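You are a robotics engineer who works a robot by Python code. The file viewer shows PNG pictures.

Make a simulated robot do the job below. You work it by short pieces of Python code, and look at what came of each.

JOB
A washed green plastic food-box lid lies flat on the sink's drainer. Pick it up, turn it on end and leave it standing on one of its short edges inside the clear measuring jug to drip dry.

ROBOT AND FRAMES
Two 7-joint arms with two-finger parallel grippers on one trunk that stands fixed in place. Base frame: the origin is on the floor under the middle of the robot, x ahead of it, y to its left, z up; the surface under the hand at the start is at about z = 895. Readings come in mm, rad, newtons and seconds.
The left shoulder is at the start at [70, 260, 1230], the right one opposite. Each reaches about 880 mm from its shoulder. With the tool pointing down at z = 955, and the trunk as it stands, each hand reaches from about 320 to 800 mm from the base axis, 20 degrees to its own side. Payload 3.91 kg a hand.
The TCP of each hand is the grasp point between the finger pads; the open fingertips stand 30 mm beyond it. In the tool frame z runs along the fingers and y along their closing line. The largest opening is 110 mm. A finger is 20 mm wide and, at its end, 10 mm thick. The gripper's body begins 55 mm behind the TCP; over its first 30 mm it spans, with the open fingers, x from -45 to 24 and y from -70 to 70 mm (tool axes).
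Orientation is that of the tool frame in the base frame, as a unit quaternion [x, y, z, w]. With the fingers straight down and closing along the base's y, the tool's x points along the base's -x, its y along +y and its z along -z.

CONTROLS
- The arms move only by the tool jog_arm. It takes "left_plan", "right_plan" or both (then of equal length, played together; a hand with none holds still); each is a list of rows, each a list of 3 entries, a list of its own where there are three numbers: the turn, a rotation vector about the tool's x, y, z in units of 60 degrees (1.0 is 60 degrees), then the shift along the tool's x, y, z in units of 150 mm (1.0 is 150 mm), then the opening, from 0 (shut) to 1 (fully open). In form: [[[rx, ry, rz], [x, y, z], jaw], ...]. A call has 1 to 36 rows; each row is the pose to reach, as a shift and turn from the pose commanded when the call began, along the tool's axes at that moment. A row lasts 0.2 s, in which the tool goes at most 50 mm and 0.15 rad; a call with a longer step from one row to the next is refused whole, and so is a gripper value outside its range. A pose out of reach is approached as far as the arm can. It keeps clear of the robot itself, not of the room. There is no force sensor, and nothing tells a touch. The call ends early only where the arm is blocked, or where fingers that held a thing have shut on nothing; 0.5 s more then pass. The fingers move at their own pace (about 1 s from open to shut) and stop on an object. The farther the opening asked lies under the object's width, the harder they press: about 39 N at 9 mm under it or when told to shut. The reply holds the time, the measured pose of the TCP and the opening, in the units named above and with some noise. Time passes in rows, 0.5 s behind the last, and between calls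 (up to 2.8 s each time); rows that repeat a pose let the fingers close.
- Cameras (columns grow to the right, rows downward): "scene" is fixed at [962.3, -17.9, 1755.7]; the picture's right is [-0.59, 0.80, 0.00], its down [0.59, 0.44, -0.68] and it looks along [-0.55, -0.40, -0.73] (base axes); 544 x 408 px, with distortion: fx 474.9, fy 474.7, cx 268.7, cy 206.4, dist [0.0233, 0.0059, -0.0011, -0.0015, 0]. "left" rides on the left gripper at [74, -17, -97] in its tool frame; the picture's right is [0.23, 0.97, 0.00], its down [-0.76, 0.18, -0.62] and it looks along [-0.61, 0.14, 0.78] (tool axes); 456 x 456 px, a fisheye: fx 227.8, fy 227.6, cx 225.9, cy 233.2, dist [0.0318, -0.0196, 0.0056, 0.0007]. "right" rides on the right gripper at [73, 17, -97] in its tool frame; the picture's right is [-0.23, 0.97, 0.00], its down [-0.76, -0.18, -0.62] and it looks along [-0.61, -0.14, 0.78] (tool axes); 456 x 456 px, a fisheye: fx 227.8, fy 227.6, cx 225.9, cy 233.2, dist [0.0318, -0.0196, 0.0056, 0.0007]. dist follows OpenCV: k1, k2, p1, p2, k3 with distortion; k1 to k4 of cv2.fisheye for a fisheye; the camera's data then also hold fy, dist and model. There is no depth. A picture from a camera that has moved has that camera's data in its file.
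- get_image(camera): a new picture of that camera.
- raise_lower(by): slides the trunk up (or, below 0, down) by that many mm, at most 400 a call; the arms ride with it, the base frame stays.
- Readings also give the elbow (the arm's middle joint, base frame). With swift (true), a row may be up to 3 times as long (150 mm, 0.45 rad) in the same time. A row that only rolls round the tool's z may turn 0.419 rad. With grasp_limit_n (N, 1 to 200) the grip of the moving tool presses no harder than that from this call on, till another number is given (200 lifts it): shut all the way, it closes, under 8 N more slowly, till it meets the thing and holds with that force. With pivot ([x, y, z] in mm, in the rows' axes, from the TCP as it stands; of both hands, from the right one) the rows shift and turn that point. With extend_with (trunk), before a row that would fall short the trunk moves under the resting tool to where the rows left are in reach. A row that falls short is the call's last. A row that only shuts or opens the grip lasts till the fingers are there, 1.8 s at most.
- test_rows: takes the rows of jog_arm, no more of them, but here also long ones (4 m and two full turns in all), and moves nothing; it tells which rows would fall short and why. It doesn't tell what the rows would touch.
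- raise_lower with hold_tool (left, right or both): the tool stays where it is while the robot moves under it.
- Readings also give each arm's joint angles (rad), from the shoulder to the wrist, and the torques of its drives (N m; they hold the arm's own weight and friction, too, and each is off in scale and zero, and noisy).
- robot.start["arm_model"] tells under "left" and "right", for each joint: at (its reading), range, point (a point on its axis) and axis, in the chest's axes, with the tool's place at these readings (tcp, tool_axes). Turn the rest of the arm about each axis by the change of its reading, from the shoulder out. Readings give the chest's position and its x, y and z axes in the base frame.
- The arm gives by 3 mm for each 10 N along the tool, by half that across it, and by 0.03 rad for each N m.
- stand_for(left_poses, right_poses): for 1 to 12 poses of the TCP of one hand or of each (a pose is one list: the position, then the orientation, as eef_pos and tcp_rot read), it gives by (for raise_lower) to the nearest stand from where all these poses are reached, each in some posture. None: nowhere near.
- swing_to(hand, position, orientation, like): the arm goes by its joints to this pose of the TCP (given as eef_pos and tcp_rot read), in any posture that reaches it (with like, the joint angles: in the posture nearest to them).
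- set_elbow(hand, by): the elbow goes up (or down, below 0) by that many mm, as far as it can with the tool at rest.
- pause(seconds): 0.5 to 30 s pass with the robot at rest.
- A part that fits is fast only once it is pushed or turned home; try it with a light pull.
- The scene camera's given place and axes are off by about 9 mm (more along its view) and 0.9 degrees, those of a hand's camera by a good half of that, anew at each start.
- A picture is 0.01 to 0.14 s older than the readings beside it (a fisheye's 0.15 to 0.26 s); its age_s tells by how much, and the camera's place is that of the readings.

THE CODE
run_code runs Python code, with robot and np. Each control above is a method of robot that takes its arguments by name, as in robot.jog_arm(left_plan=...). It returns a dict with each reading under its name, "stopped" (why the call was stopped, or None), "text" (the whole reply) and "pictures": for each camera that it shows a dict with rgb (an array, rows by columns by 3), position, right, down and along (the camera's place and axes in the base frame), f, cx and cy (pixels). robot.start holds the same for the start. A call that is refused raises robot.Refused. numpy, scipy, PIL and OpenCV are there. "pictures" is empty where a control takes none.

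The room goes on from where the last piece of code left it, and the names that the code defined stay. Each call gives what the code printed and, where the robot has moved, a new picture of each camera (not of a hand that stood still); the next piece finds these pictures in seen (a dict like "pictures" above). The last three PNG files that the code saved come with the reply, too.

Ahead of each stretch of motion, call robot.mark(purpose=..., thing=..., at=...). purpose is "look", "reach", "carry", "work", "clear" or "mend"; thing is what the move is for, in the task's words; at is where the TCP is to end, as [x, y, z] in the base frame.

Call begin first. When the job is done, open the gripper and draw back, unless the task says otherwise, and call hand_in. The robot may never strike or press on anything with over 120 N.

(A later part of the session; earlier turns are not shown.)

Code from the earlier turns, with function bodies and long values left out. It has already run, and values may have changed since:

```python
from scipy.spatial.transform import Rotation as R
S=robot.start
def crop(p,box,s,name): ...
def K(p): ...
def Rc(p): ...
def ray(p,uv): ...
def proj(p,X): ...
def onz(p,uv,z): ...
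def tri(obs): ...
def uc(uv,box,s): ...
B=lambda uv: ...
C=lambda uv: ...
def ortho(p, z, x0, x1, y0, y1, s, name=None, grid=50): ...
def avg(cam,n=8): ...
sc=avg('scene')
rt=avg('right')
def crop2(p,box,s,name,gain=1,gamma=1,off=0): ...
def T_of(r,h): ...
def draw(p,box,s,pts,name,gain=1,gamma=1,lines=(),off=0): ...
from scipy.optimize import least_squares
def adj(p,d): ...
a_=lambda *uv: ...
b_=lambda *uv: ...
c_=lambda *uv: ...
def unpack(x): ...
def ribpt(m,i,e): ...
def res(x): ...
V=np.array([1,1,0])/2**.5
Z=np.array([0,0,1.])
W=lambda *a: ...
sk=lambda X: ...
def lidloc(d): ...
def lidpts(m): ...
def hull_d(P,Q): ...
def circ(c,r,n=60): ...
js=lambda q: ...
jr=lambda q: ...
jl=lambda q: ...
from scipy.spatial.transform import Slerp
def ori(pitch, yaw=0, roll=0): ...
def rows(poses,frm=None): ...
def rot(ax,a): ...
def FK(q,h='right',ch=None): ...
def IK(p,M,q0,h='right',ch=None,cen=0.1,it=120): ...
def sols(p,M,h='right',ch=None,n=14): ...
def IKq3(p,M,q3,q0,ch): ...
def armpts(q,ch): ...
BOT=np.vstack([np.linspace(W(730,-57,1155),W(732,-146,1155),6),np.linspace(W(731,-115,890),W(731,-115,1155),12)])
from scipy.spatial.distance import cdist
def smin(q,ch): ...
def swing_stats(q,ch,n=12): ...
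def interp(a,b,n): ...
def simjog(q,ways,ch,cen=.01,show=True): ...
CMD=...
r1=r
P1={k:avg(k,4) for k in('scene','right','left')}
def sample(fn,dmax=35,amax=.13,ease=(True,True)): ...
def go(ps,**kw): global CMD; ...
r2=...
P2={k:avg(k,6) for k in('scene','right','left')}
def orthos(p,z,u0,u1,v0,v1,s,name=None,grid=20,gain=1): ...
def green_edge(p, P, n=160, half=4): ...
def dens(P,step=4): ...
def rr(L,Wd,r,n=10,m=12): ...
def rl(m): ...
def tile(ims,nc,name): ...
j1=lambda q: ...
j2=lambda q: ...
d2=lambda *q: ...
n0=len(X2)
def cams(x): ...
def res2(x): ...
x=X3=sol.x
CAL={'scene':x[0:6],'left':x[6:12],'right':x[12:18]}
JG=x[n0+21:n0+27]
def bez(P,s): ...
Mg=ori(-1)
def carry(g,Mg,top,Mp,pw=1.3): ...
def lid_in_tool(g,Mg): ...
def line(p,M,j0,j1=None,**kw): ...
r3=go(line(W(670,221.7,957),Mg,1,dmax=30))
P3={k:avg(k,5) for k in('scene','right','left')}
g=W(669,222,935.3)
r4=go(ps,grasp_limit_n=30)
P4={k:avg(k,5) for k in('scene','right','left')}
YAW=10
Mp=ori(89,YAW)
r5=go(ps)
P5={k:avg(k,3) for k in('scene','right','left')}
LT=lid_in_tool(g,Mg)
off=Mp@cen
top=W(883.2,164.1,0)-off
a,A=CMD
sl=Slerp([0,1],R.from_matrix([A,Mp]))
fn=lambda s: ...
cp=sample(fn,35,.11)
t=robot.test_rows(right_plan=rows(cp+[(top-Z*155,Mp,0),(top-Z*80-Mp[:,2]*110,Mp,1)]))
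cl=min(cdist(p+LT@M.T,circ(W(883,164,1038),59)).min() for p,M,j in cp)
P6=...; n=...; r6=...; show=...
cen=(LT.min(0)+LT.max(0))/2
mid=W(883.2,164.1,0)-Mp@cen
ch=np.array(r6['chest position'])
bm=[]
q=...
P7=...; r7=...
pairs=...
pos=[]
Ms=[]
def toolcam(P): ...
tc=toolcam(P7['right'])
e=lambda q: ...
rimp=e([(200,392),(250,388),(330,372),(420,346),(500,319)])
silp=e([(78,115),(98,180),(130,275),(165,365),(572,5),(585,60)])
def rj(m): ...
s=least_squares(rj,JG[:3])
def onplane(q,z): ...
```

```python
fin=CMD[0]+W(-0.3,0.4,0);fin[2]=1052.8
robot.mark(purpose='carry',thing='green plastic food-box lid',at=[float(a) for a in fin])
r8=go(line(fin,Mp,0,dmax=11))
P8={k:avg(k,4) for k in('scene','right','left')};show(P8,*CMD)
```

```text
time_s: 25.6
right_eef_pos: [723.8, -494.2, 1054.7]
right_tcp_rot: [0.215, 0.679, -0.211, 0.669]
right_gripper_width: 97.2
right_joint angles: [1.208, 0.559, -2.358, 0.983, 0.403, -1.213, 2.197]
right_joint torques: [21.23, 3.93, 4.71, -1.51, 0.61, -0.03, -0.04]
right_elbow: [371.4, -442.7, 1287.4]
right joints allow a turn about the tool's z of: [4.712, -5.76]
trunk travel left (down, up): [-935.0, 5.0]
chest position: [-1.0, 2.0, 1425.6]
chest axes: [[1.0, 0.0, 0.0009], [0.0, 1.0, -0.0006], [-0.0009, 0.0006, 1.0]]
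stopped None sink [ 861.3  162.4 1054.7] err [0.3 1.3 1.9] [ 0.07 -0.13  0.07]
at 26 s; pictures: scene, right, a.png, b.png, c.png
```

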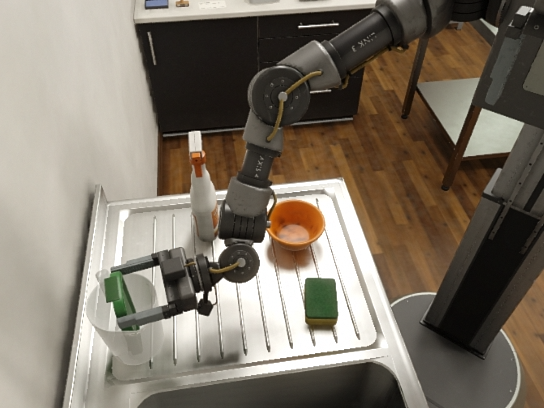

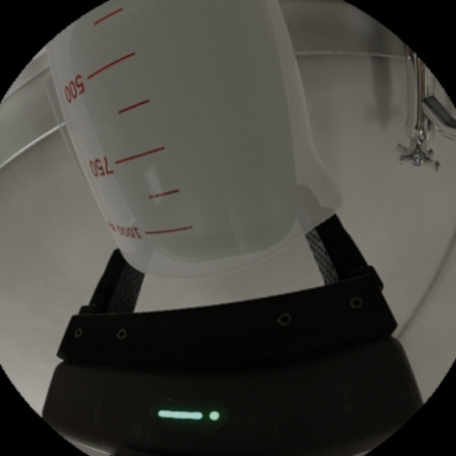

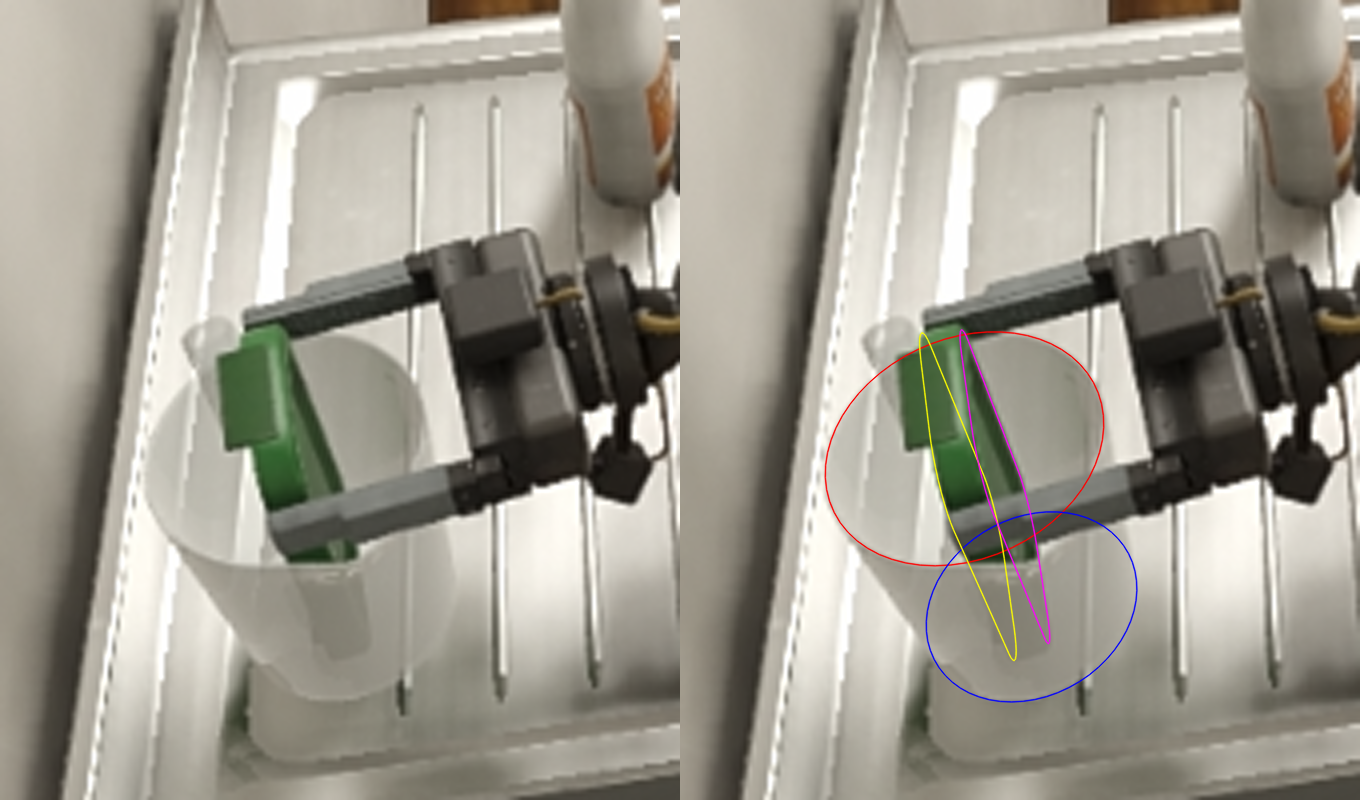

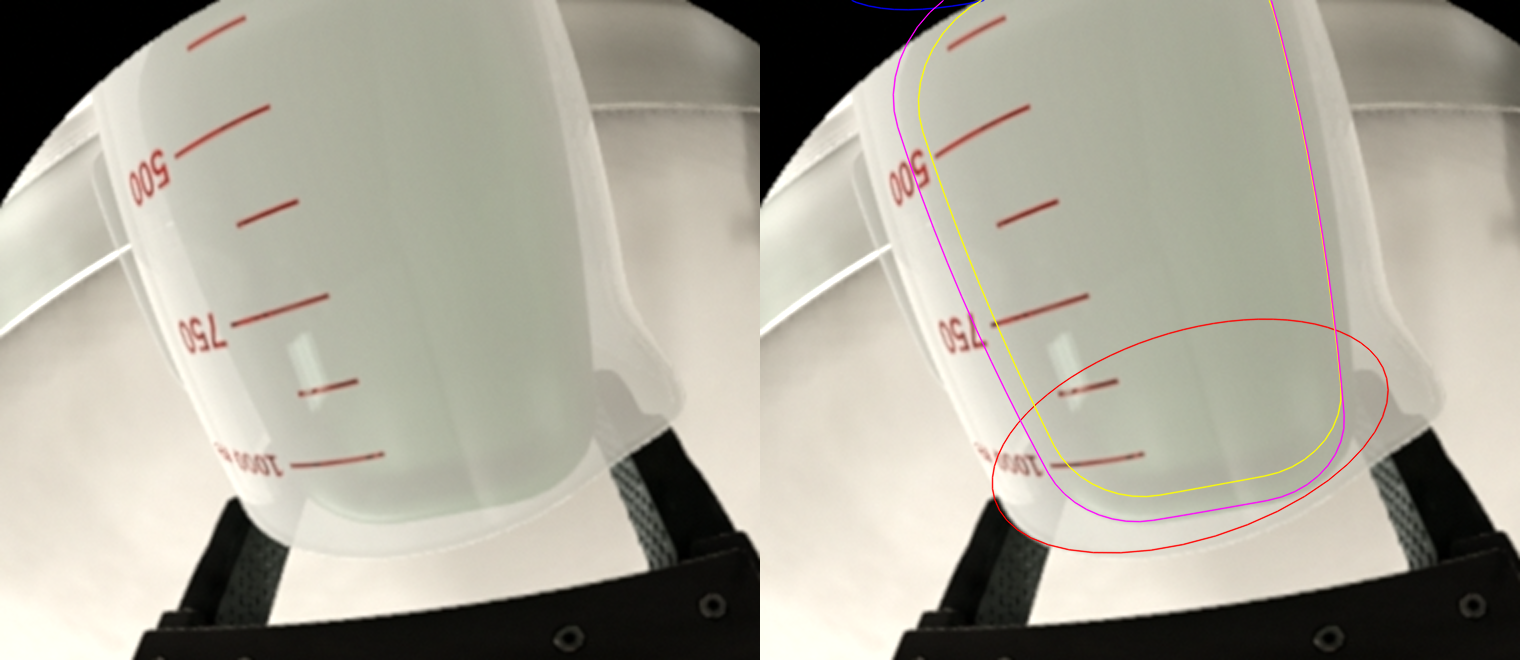

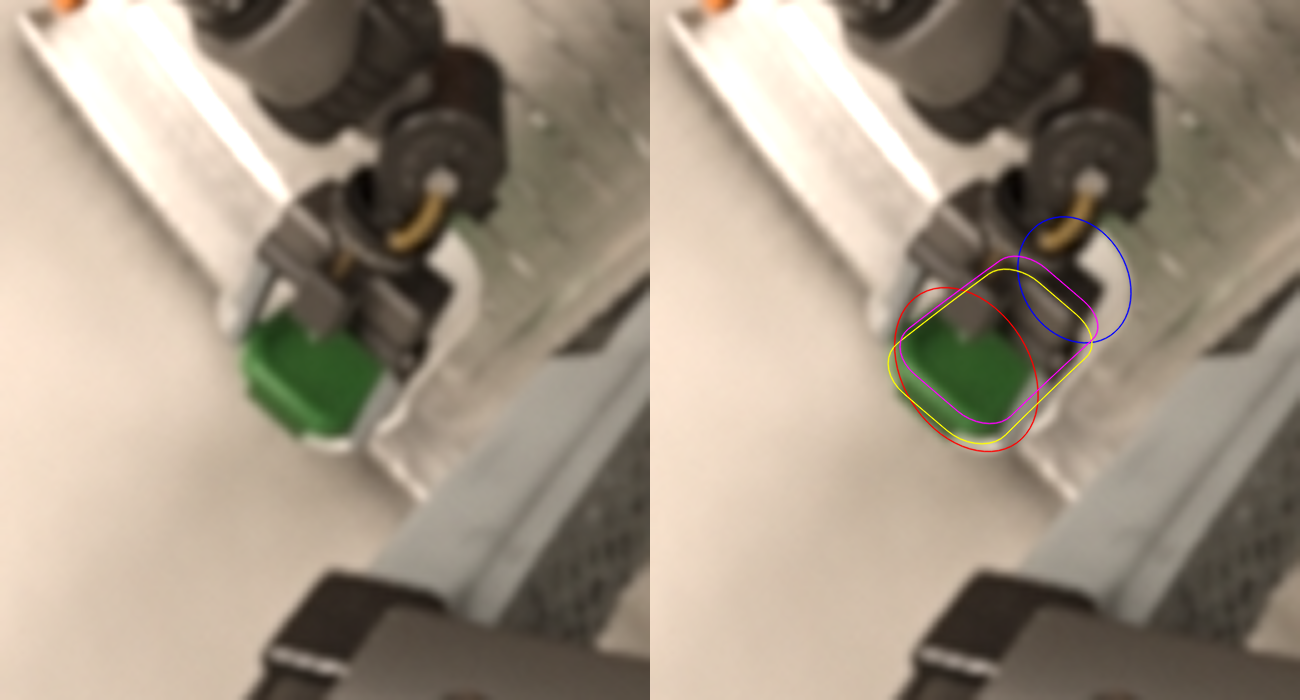

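```python
back=fin-Mp[:,2]*120+Z*75+V*25
robot.mark(purpose='clear',thing='green plastic food-box lid',at=[float(a) for a in back])
r9=go([(fin,Mp,1)])
P9={k:avg(k,4) for k in('scene','right','left')};show(P9,*CMD)
```

```text
time_s: 26.5
right_eef_pos: [723.9, -495.2, 1052.6]
right_tcp_rot: [0.215, 0.679, -0.211, 0.669]
right_gripper_width: 110.0
right_joint angles: [1.206, 0.557, -2.36, 0.981, 0.407, -1.213, 2.199]
right_joint torques: [23.35, 3.98, 4.93, -2.46, 1.16, -0.47, -0.07]
right_elbow: [377.4, -441.2, 1288.7]
right joints allow a turn about the tool's z of: [4.712, -5.76]
trunk travel left (down, up): [-935.0, 5.0]
chest position: [-1.2, -0.5, 1424.9]
chest axes: [[1.0, 0.0, 0.0002], [0.0, 1.0, 0.0], [-0.0002, 0.0, 1.0]]
stopped None sink [ 862.   161.7 1052.6] err [ 1.   0.6 -0.2] [ 0.07 -0.13  0.07]
at 26 s; pictures: scene, right, a.png, b.png, c.png
```

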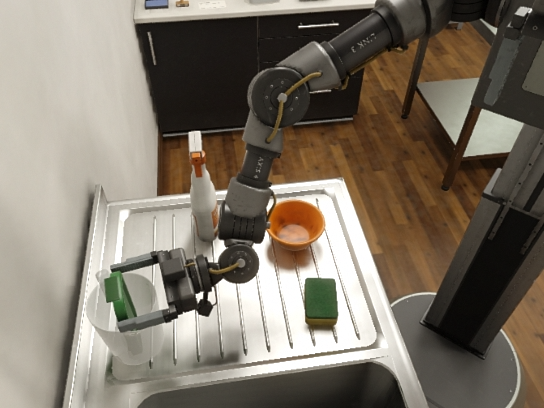

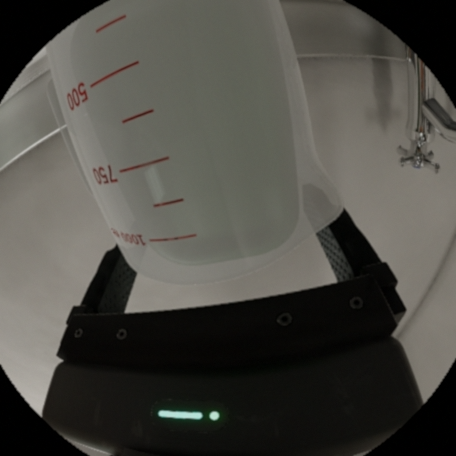

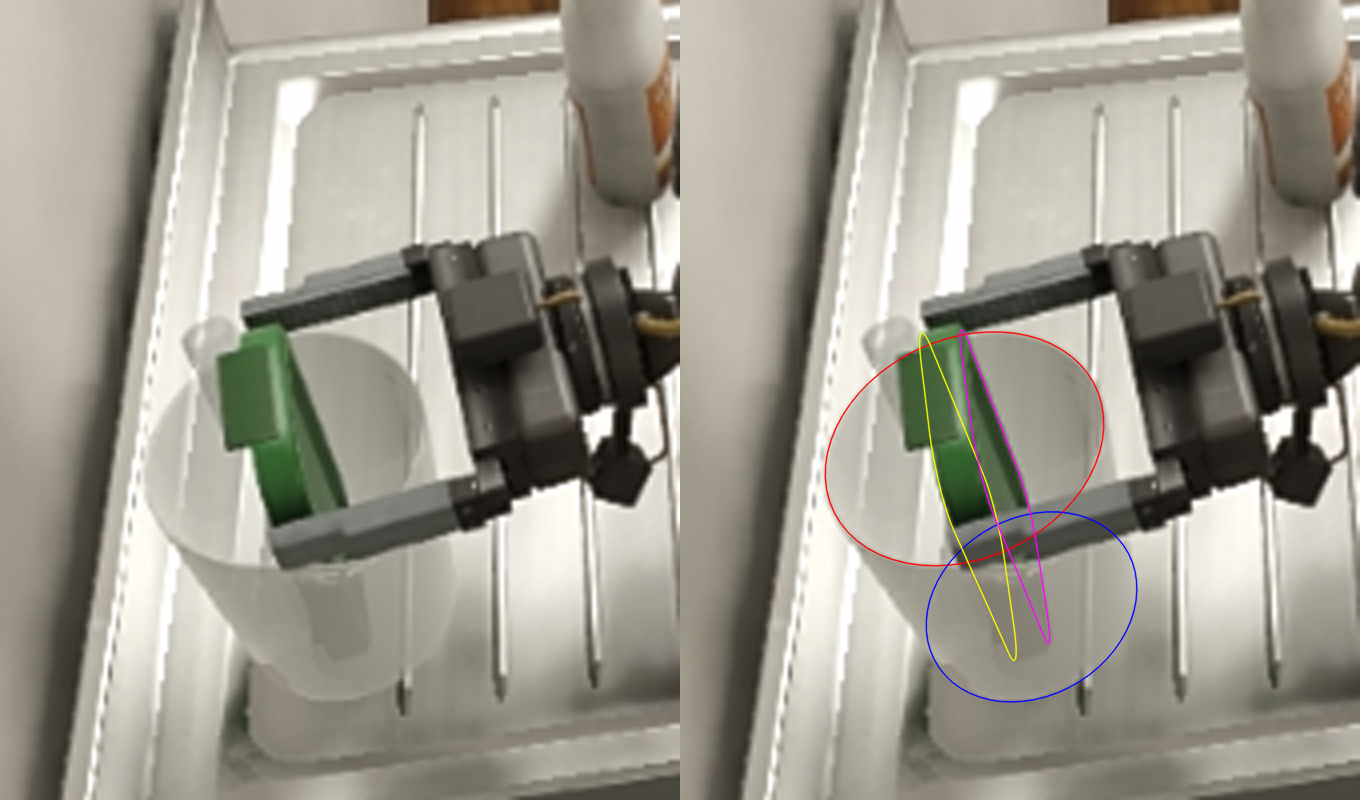

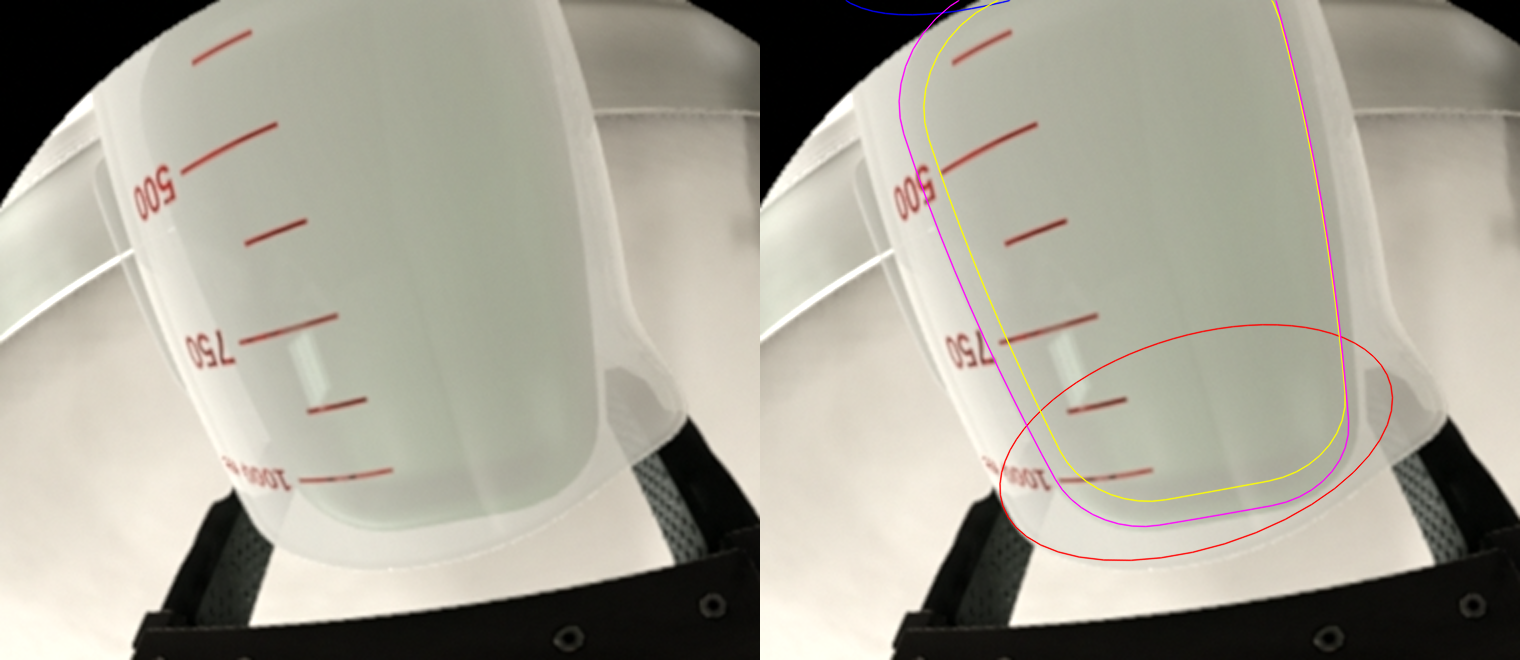

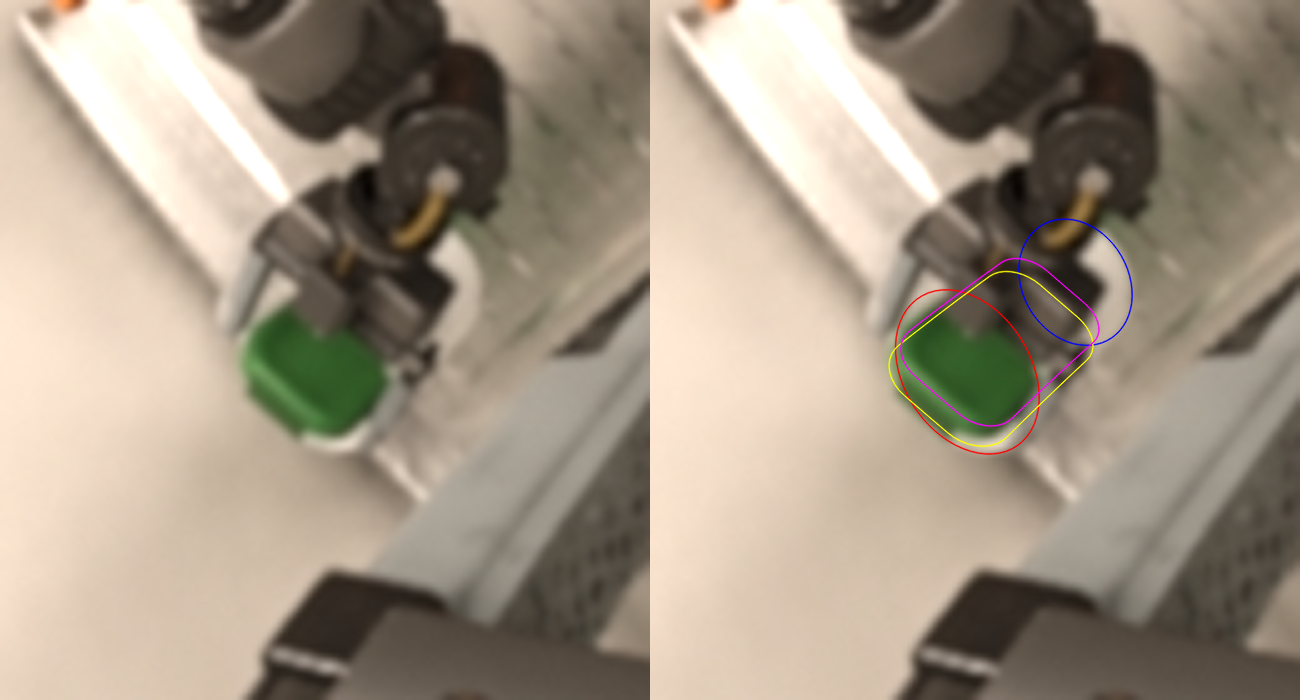

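```python
def worldcam(P,p,M):
    q=toolcam(P);q['position']=p+M@q['position']
    for k in('right','down','along'): q[k]=M@q[k]
    return q
w7=worldcam(P7['right'],mid,Mp);w9=worldcam(P9['right'],fin,Mp);w1=adj(P1['right'],CAL['right']+X3[n0:n0+6]);w2=adj(P2['right'],CAL['right']+X3[n0+6:n0+12])
JC=np.array([882.3,165.2,1040.7])
def oncone(c,uv,JC=JC):
    d=sk(ray(c,uv)[0]);o=sk(c['position']);t=np.arange(5,600,.05);X=o+t[:,None]*d
    f=np.hypot(X[:,0]-JC[0],X[:,1]-JC[1])-(59-(JC[2]-X[:,2])*8.4/145.5);i=np.argmax(f<0);return X[i]-JC
for nm,a,b,c in[('1000',(294,205),(393,470),(437,476)),('875',(267,115),(367,399),(410,436)),('750',(244,32),(338,316),(384,395))]:
    X,er=tri([(w7,e(a)),(w9,e(b))]);print(nm,sk(X)-JC,er,oncone(w7,e(a)),oncone(w9,e(b)),oncone(w1,j1(c),JG[:3]))
for nm,b,c in[('625',(307,221),(357,353)),('500',(277,124),(333,314)),('375',(251,32),(312,275))]: print(nm,oncone(w9,e(b)),oncone(w1,j1(c),JG[:3]))
for nm,b,c in[('375',(335,471),(312,275)),('250',(342,380),(288,239)),('125',(347,288),(265,201))]: print(nm,oncone(w2,j2(b),JG[:3]),oncone(w1,j1(c),JG[:3]))
tile([crop2(P9['scene'],(85,265,175,375),8,None,2.6,off=130),crop2(sc,(85,265,175,375),8,None,2.6,off=130)],2,'a.png')
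tile([crop2(P8['right'],(30,0,350,300),2,None,4,off=70),crop2(P9['right'],(30,0,350,300),2,None,4,off=70)],2,'b.png')
crop2(P6['scene'],(65,200,145,325),9,'c.png',1.2,.7);
```

```text
1000 [-59.016  -7.869 -23.3  ] [array([ 0.9, -0.3]), array([-0.7,  0.3])] [-56.999  -8.438 -23.339] [-57.144  -7.939 -22.02 ] [-57.03   -8.137 -23.749]
875 [-57.672  -7.798 -35.9  ] [array([ 0.8, -0.3]), array([-0.6,  0.2])] [-56.264  -8.237 -36.26 ] [-56.397  -7.806 -35.348] [-56.277  -8.335 -36.409]
750 [-56.329  -7.727 -49.   ] [array([ 0.7, -0.2]), array([-0.6,  0.2])] [-55.549  -8.054 -49.31 ] [-55.634  -7.66  -48.791] [-55.47   -8.312 -49.885]
625 [-54.831  -7.461 -62.883] [-54.613  -8.346 -64.529]
500 [-54.018  -7.325 -77.291] [-53.812  -8.229 -78.747]
375 [-53.187  -7.155 -92.238] [-53.049  -7.668 -93.27 ]
375 [-52.978  -7.863 -93.688] [-53.049  -7.668 -93.27 ]
250 [ -52.06    -7.984 -109.155] [ -52.159   -7.823 -108.343]
125 [ -51.03    -8.466 -125.944] [ -51.212   -7.635 -124.806]
at 26 s; pictures: a.png, b.png, c.png
```

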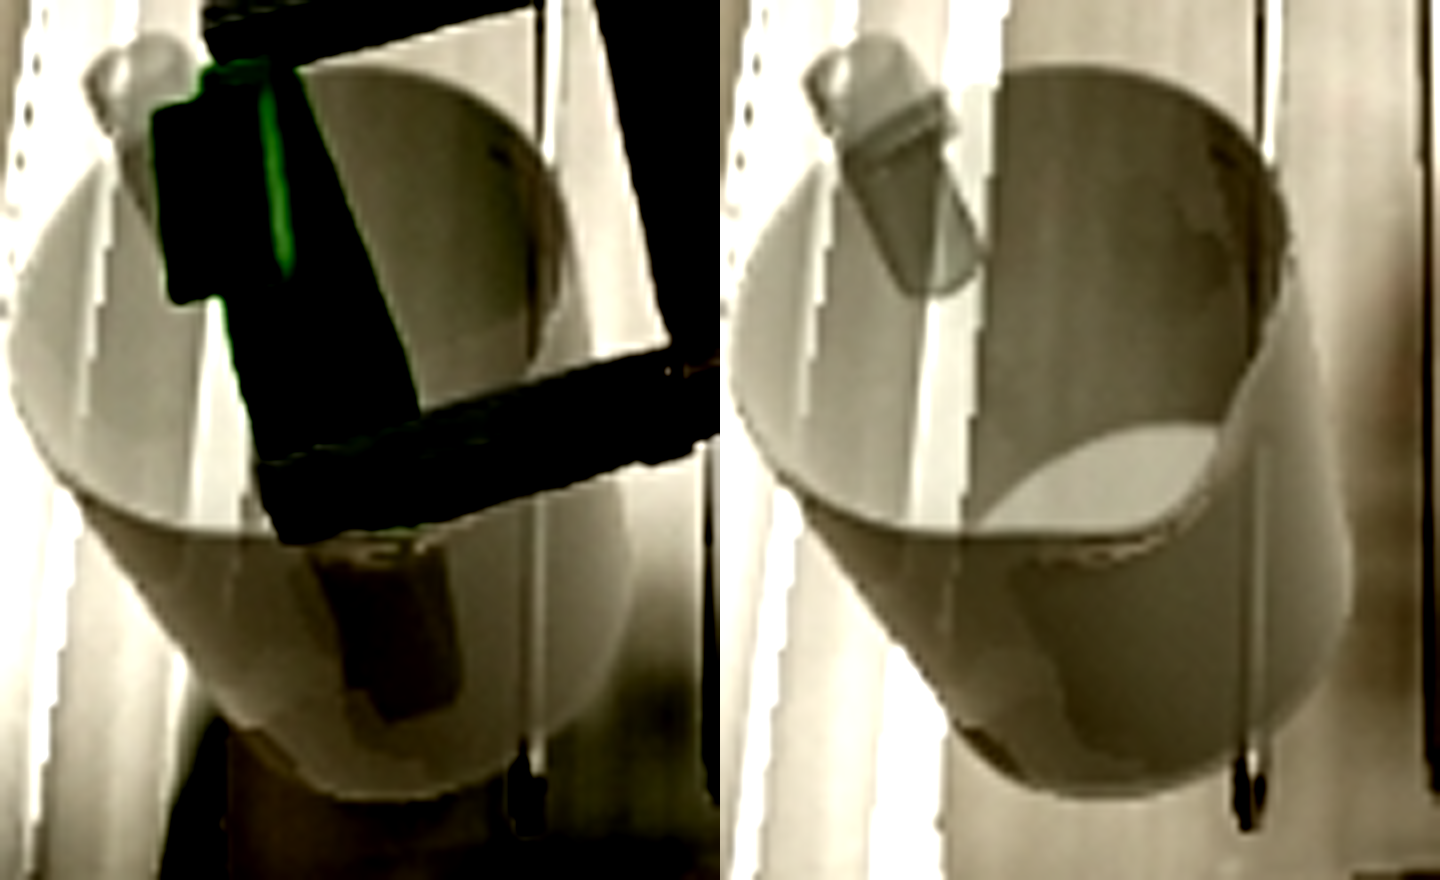

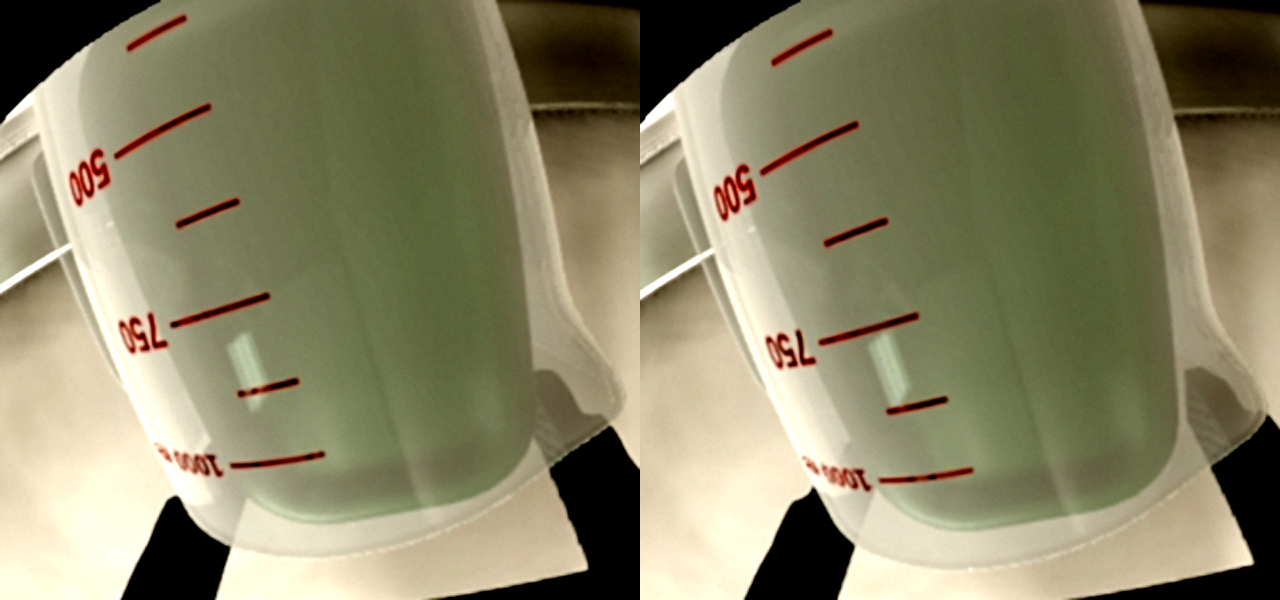

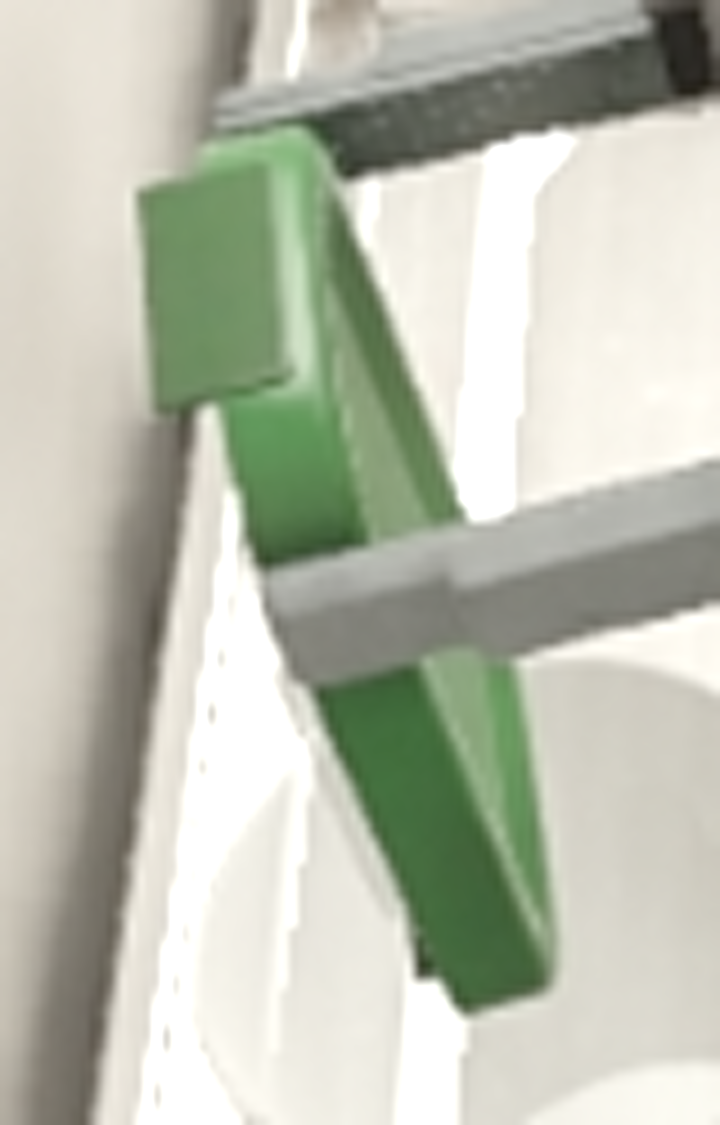

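```python
cs=adj(P6['scene'],CAL['scene']);k6=lambda *q:uc(q,(65,200),9);k9=lambda *q:uc(q,(85,265),8)
def rf(m):
    xt,xb,hw,zt,zf,tilt=m[:6];f=lambda X:proj(cs,top+m[6:9]+Mp@np.array(X))[0]
    return np.r_[f([xt,-hw,zt])-k6(137,189),f([xt,hw,zt])-k6(158,410),f([xt,-hw,zf])-k6(272,160),f([xt,hw,zf])-k6(291,377),f([xb,hw,zt+tilt])-k6(419,981),
      f([-10,-65+6.4,30])-k6(216,97),f([-10,48.6,30])-k6(265,570),f([10,58.6,30])-k6(305,690),m[6:9]/2]
s=least_squares(rf,[-27,145,20,38,18,3,0,0,0]);print(s.x,s.fun.round(1));xt,xb,hw,zt,zf,tilt=s.x[:6]
# same corners after release, in a frame on the jug's axis (scene camera only)
JO=W(*JG[:3]);MJ=ori(90,YAW)
def ony(uv,y):
    o=(cs['position']-JO)@MJ;d=ray(cs,uv)[0]@MJ;return o+d*(y-o[1])/d[1]
print('top tab',ony(k9(152,107),-hw),ony(k9(171,304),hw));print('low tab',ony(k9(346,686),hw))
print('low body',ony(k9(385,724),40),ony(k9(463,700),38))
# jug floor edge seen from the scene camera
fl=k9((985-720,522),(1050-720,463),(1120-720,430),(1180-720,421),(1215-720,427))
for z in(892,895,898,902,906): X=sk(onz(cs,fl,z));print(z,np.hypot(X[:,0]-JG[0],X[:,1]-JG[1]))
```

```text
[-25.409 144.501  24.415  40.166  19.332   2.547  -0.84    0.813  -0.523] [ 0.2  0.1 -0.2  0.  -0.3 -0.1  0.2 -0.1 -0.   0.  -0.  -0.3 -0.2 -0.1 -0.2  0.3 -0.4  0.4 -0.3]
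top tab [-42.173 -24.415  17.275] [-39.175  24.415  18.352]
low tab [129.394  24.415  18.387]
low body [124.084  40.     10.123] [127.255  38.     -7.617]
892 [49.801 50.45  51.251 51.362 50.306]
895 [48.12  48.493 49.309 49.61  48.748]
898 [46.46  46.537 47.37  47.873 47.219]
902 [44.285 43.933 44.791 45.586 45.228]
906 [42.157 41.332 42.219 43.337 43.302]
at 26 s; pictures: none, as the robot has not moved
```

```python
robot.mark(purpose='work',thing='green plastic food-box lid',at=[float(a) for a in fin+Z*26])
ps=[(fin+Z*12,Mp,1),(fin+Z*30,Mp,1),(fin+Z*43,Mp,1),(fin+Z*44,Mp,.9),(fin+Z*44,Mp,.27),(fin+Z*40,Mp,.27),(fin+Z*36,Mp,.27),(fin+Z*33.5,Mp,.27)]
print(robot.test_rows(right_plan=rows(ps))['text'])
r10=go(ps)
def force(r,ref):
    q=np.array(r['right_joint angles']);p,M,pts,axs=FK(q,'right',np.array(r['chest position']));Jz=np.cross(axs,p+M[:,2]*25-pts)[:,2]
    dt=np.array(r['right_joint torques'])-np.array(ref['right_joint torques']);w=1/np.array([1,1,.6,.6,.1,.1,.1])
    return -(Jz*w)@(dt*w)/((Jz*w)@(Jz*w))
print('up force now',force(r10,r9),'at insertion',force(r8,r9))
P10={k:avg(k,4) for k in('scene','right','left')}
tile([crop2(P9['scene'],(85,255,175,375),8,None,2.6,off=130),crop2(P10['scene'],(85,255,175,375),8,None,2.6,off=130)],2,'a.png')
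tile([crop2(P9['scene'],(85,255,175,375),8,None),crop2(P10['scene'],(85,255,175,375),8,None)],2,'b.png')
crop2(P10['right'],(0,0,380,330),3,'c.png',1.8);
```

```text
every row is in reach
time_s: 30.9
right_eef_pos: [723.0, -495.5, 1088.5]
right_tcp_rot: [0.216, 0.678, -0.21, 0.67]
right_gripper_width: 29.6
right_joint angles: [1.255, 0.627, -2.313, 1.1, 0.536, -1.229, 2.005]
right_joint torques: [18.72, 2.88, 4.48, -1.18, 0.62, 0.13, -0.08]
right_elbow: [367.4, -461.3, 1306.1]
right joints allow a turn about the tool's z of: [4.712, -5.76]
trunk travel left (down, up): [-935.0, 5.0]
chest position: [-0.1, 0.5, 1424.1]
chest axes: [[1.0, 0.0, 0.0003], [0.0, 1.0, -0.0002], [-0.0003, 0.0002, 1.0]]
stopped None sink [ 861.6  160.9 1088.5] err [ 0.6 -0.2  2.2] [ 0.07 -0.24  0.27]
up force now 0.005038018197553102 at insertion 0.0037895288039440735
at 31 s; pictures: scene, right, a.png, b.png, c.png
```

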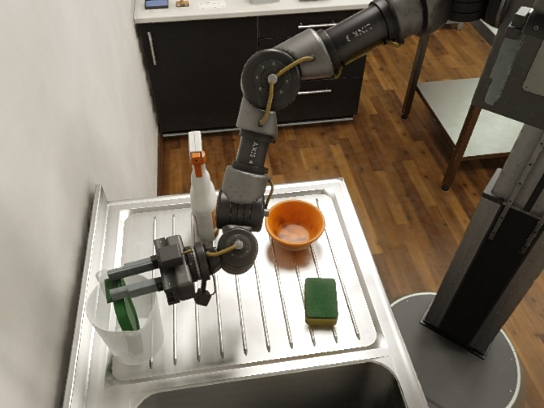

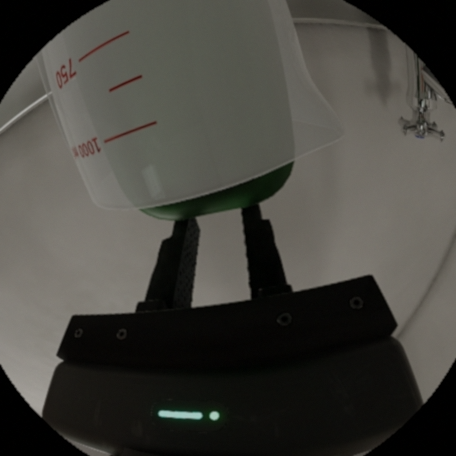

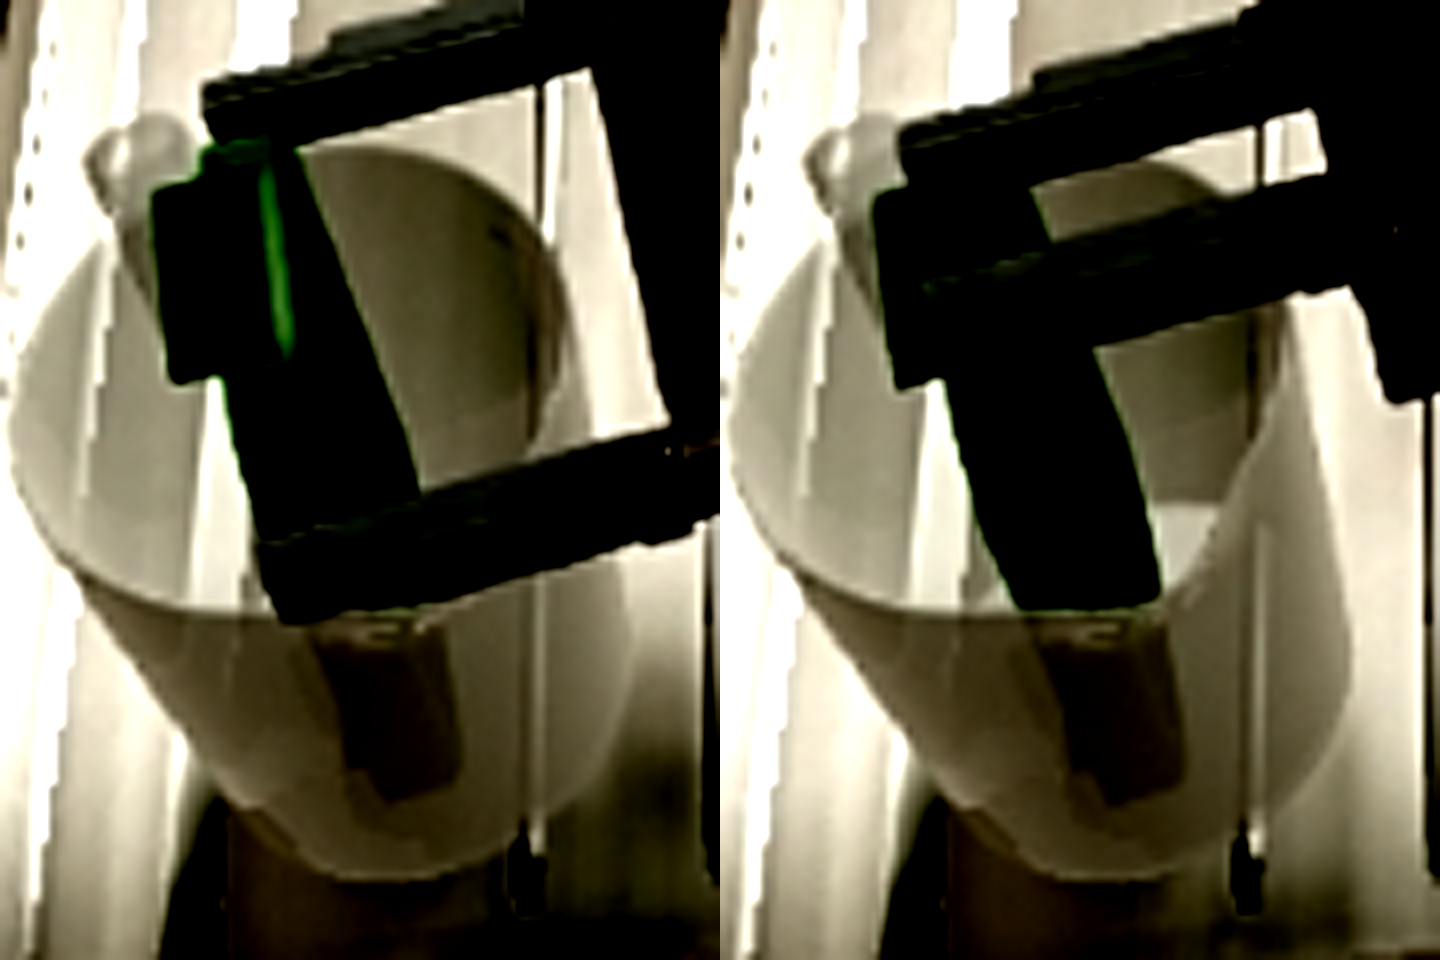

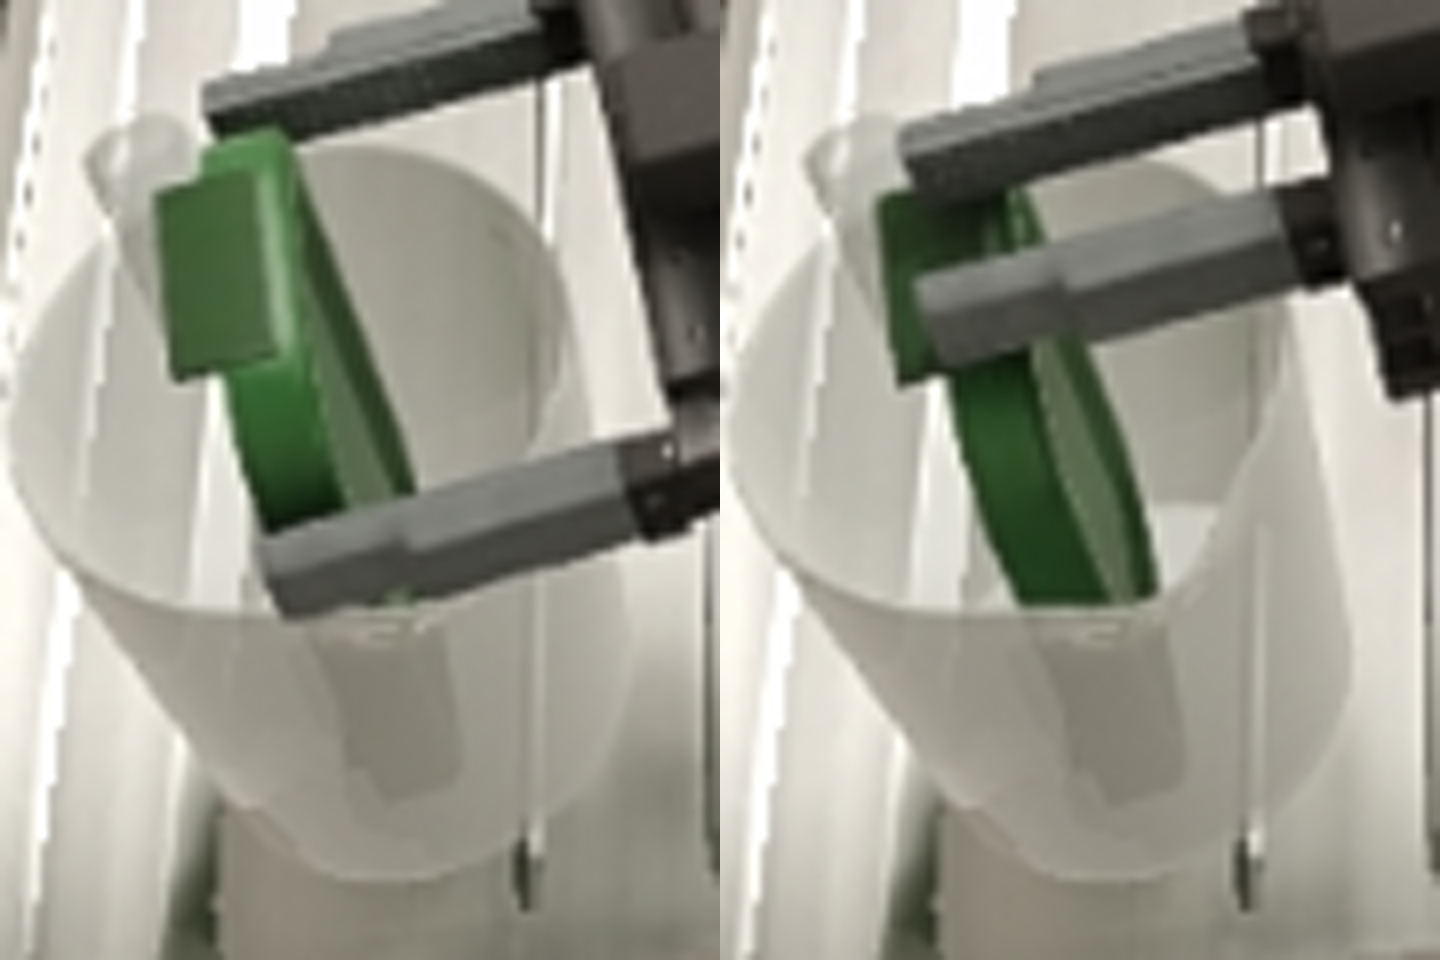

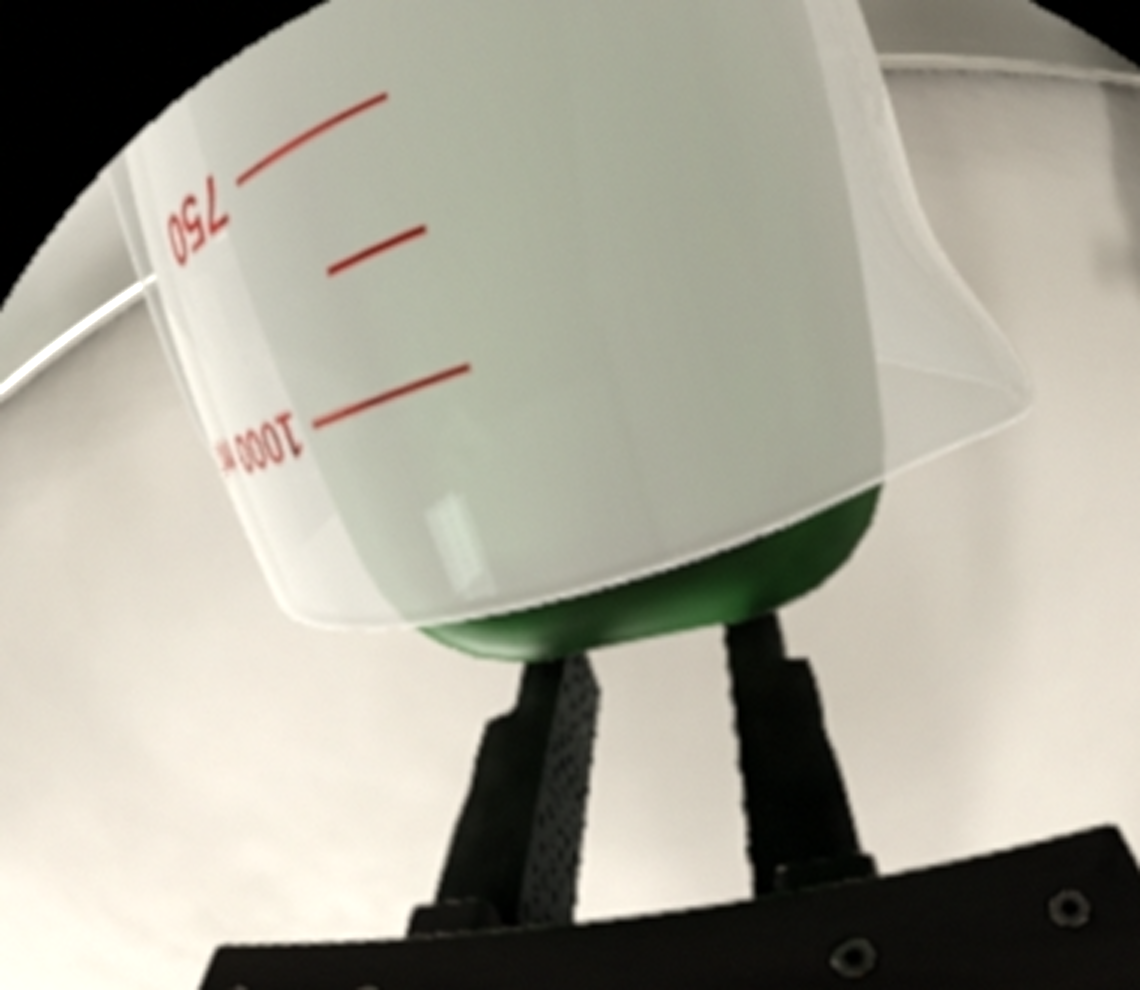

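```python
robot.mark(purpose='work',thing='green plastic food-box lid',at=[float(a) for a in fin+Z*26])
r11=go([(fin+Z*31,Mp,.27),(fin+Z*28.5,Mp,.27)])
print('up force N',1000*force(r11,r9))
P11={k:avg(k,4) for k in('scene','right','left')}
tile([crop2(P9['scene'],(85,255,175,375),8,None,2.6,off=130),crop2(P11['scene'],(85,255,175,375),8,None,2.6,off=130)],2,'a.png')
crop2(P11['right'],(0,0,380,330),3,'c.png',1.8);
```

```text
time_s: 31.6
right_eef_pos: [722.4, -496.8, 1087.4]
right_tcp_rot: [0.216, 0.675, -0.211, 0.673]
right_gripper_width: 29.6
right_joint angles: [1.243, 0.618, -2.311, 1.079, 0.541, -1.222, 2.011]
right_joint torques: [14.85, 2.34, 3.32, 0.61, -0.19, 0.66, -0.05]
right_elbow: [371.9, -462.8, 1302.6]
right joints allow a turn about the tool's z of: [4.712, -5.76]
trunk travel left (down, up): [-935.0, 5.0]
chest position: [-2.2, 0.6, 1424.1]
chest axes: [[1.0, 0.0, 0.0015], [0.0, 1.0, -0.0009], [-0.0015, 0.0009, 1.0]]
stopped None sink [ 862.1  159.5 1087.4] err [ 1.1 -1.6  6.1] [ 0.15 -0.72  0.34]
up force N 10.96288713621059
at 32 s; pictures: scene, right, a.png, c.png
```

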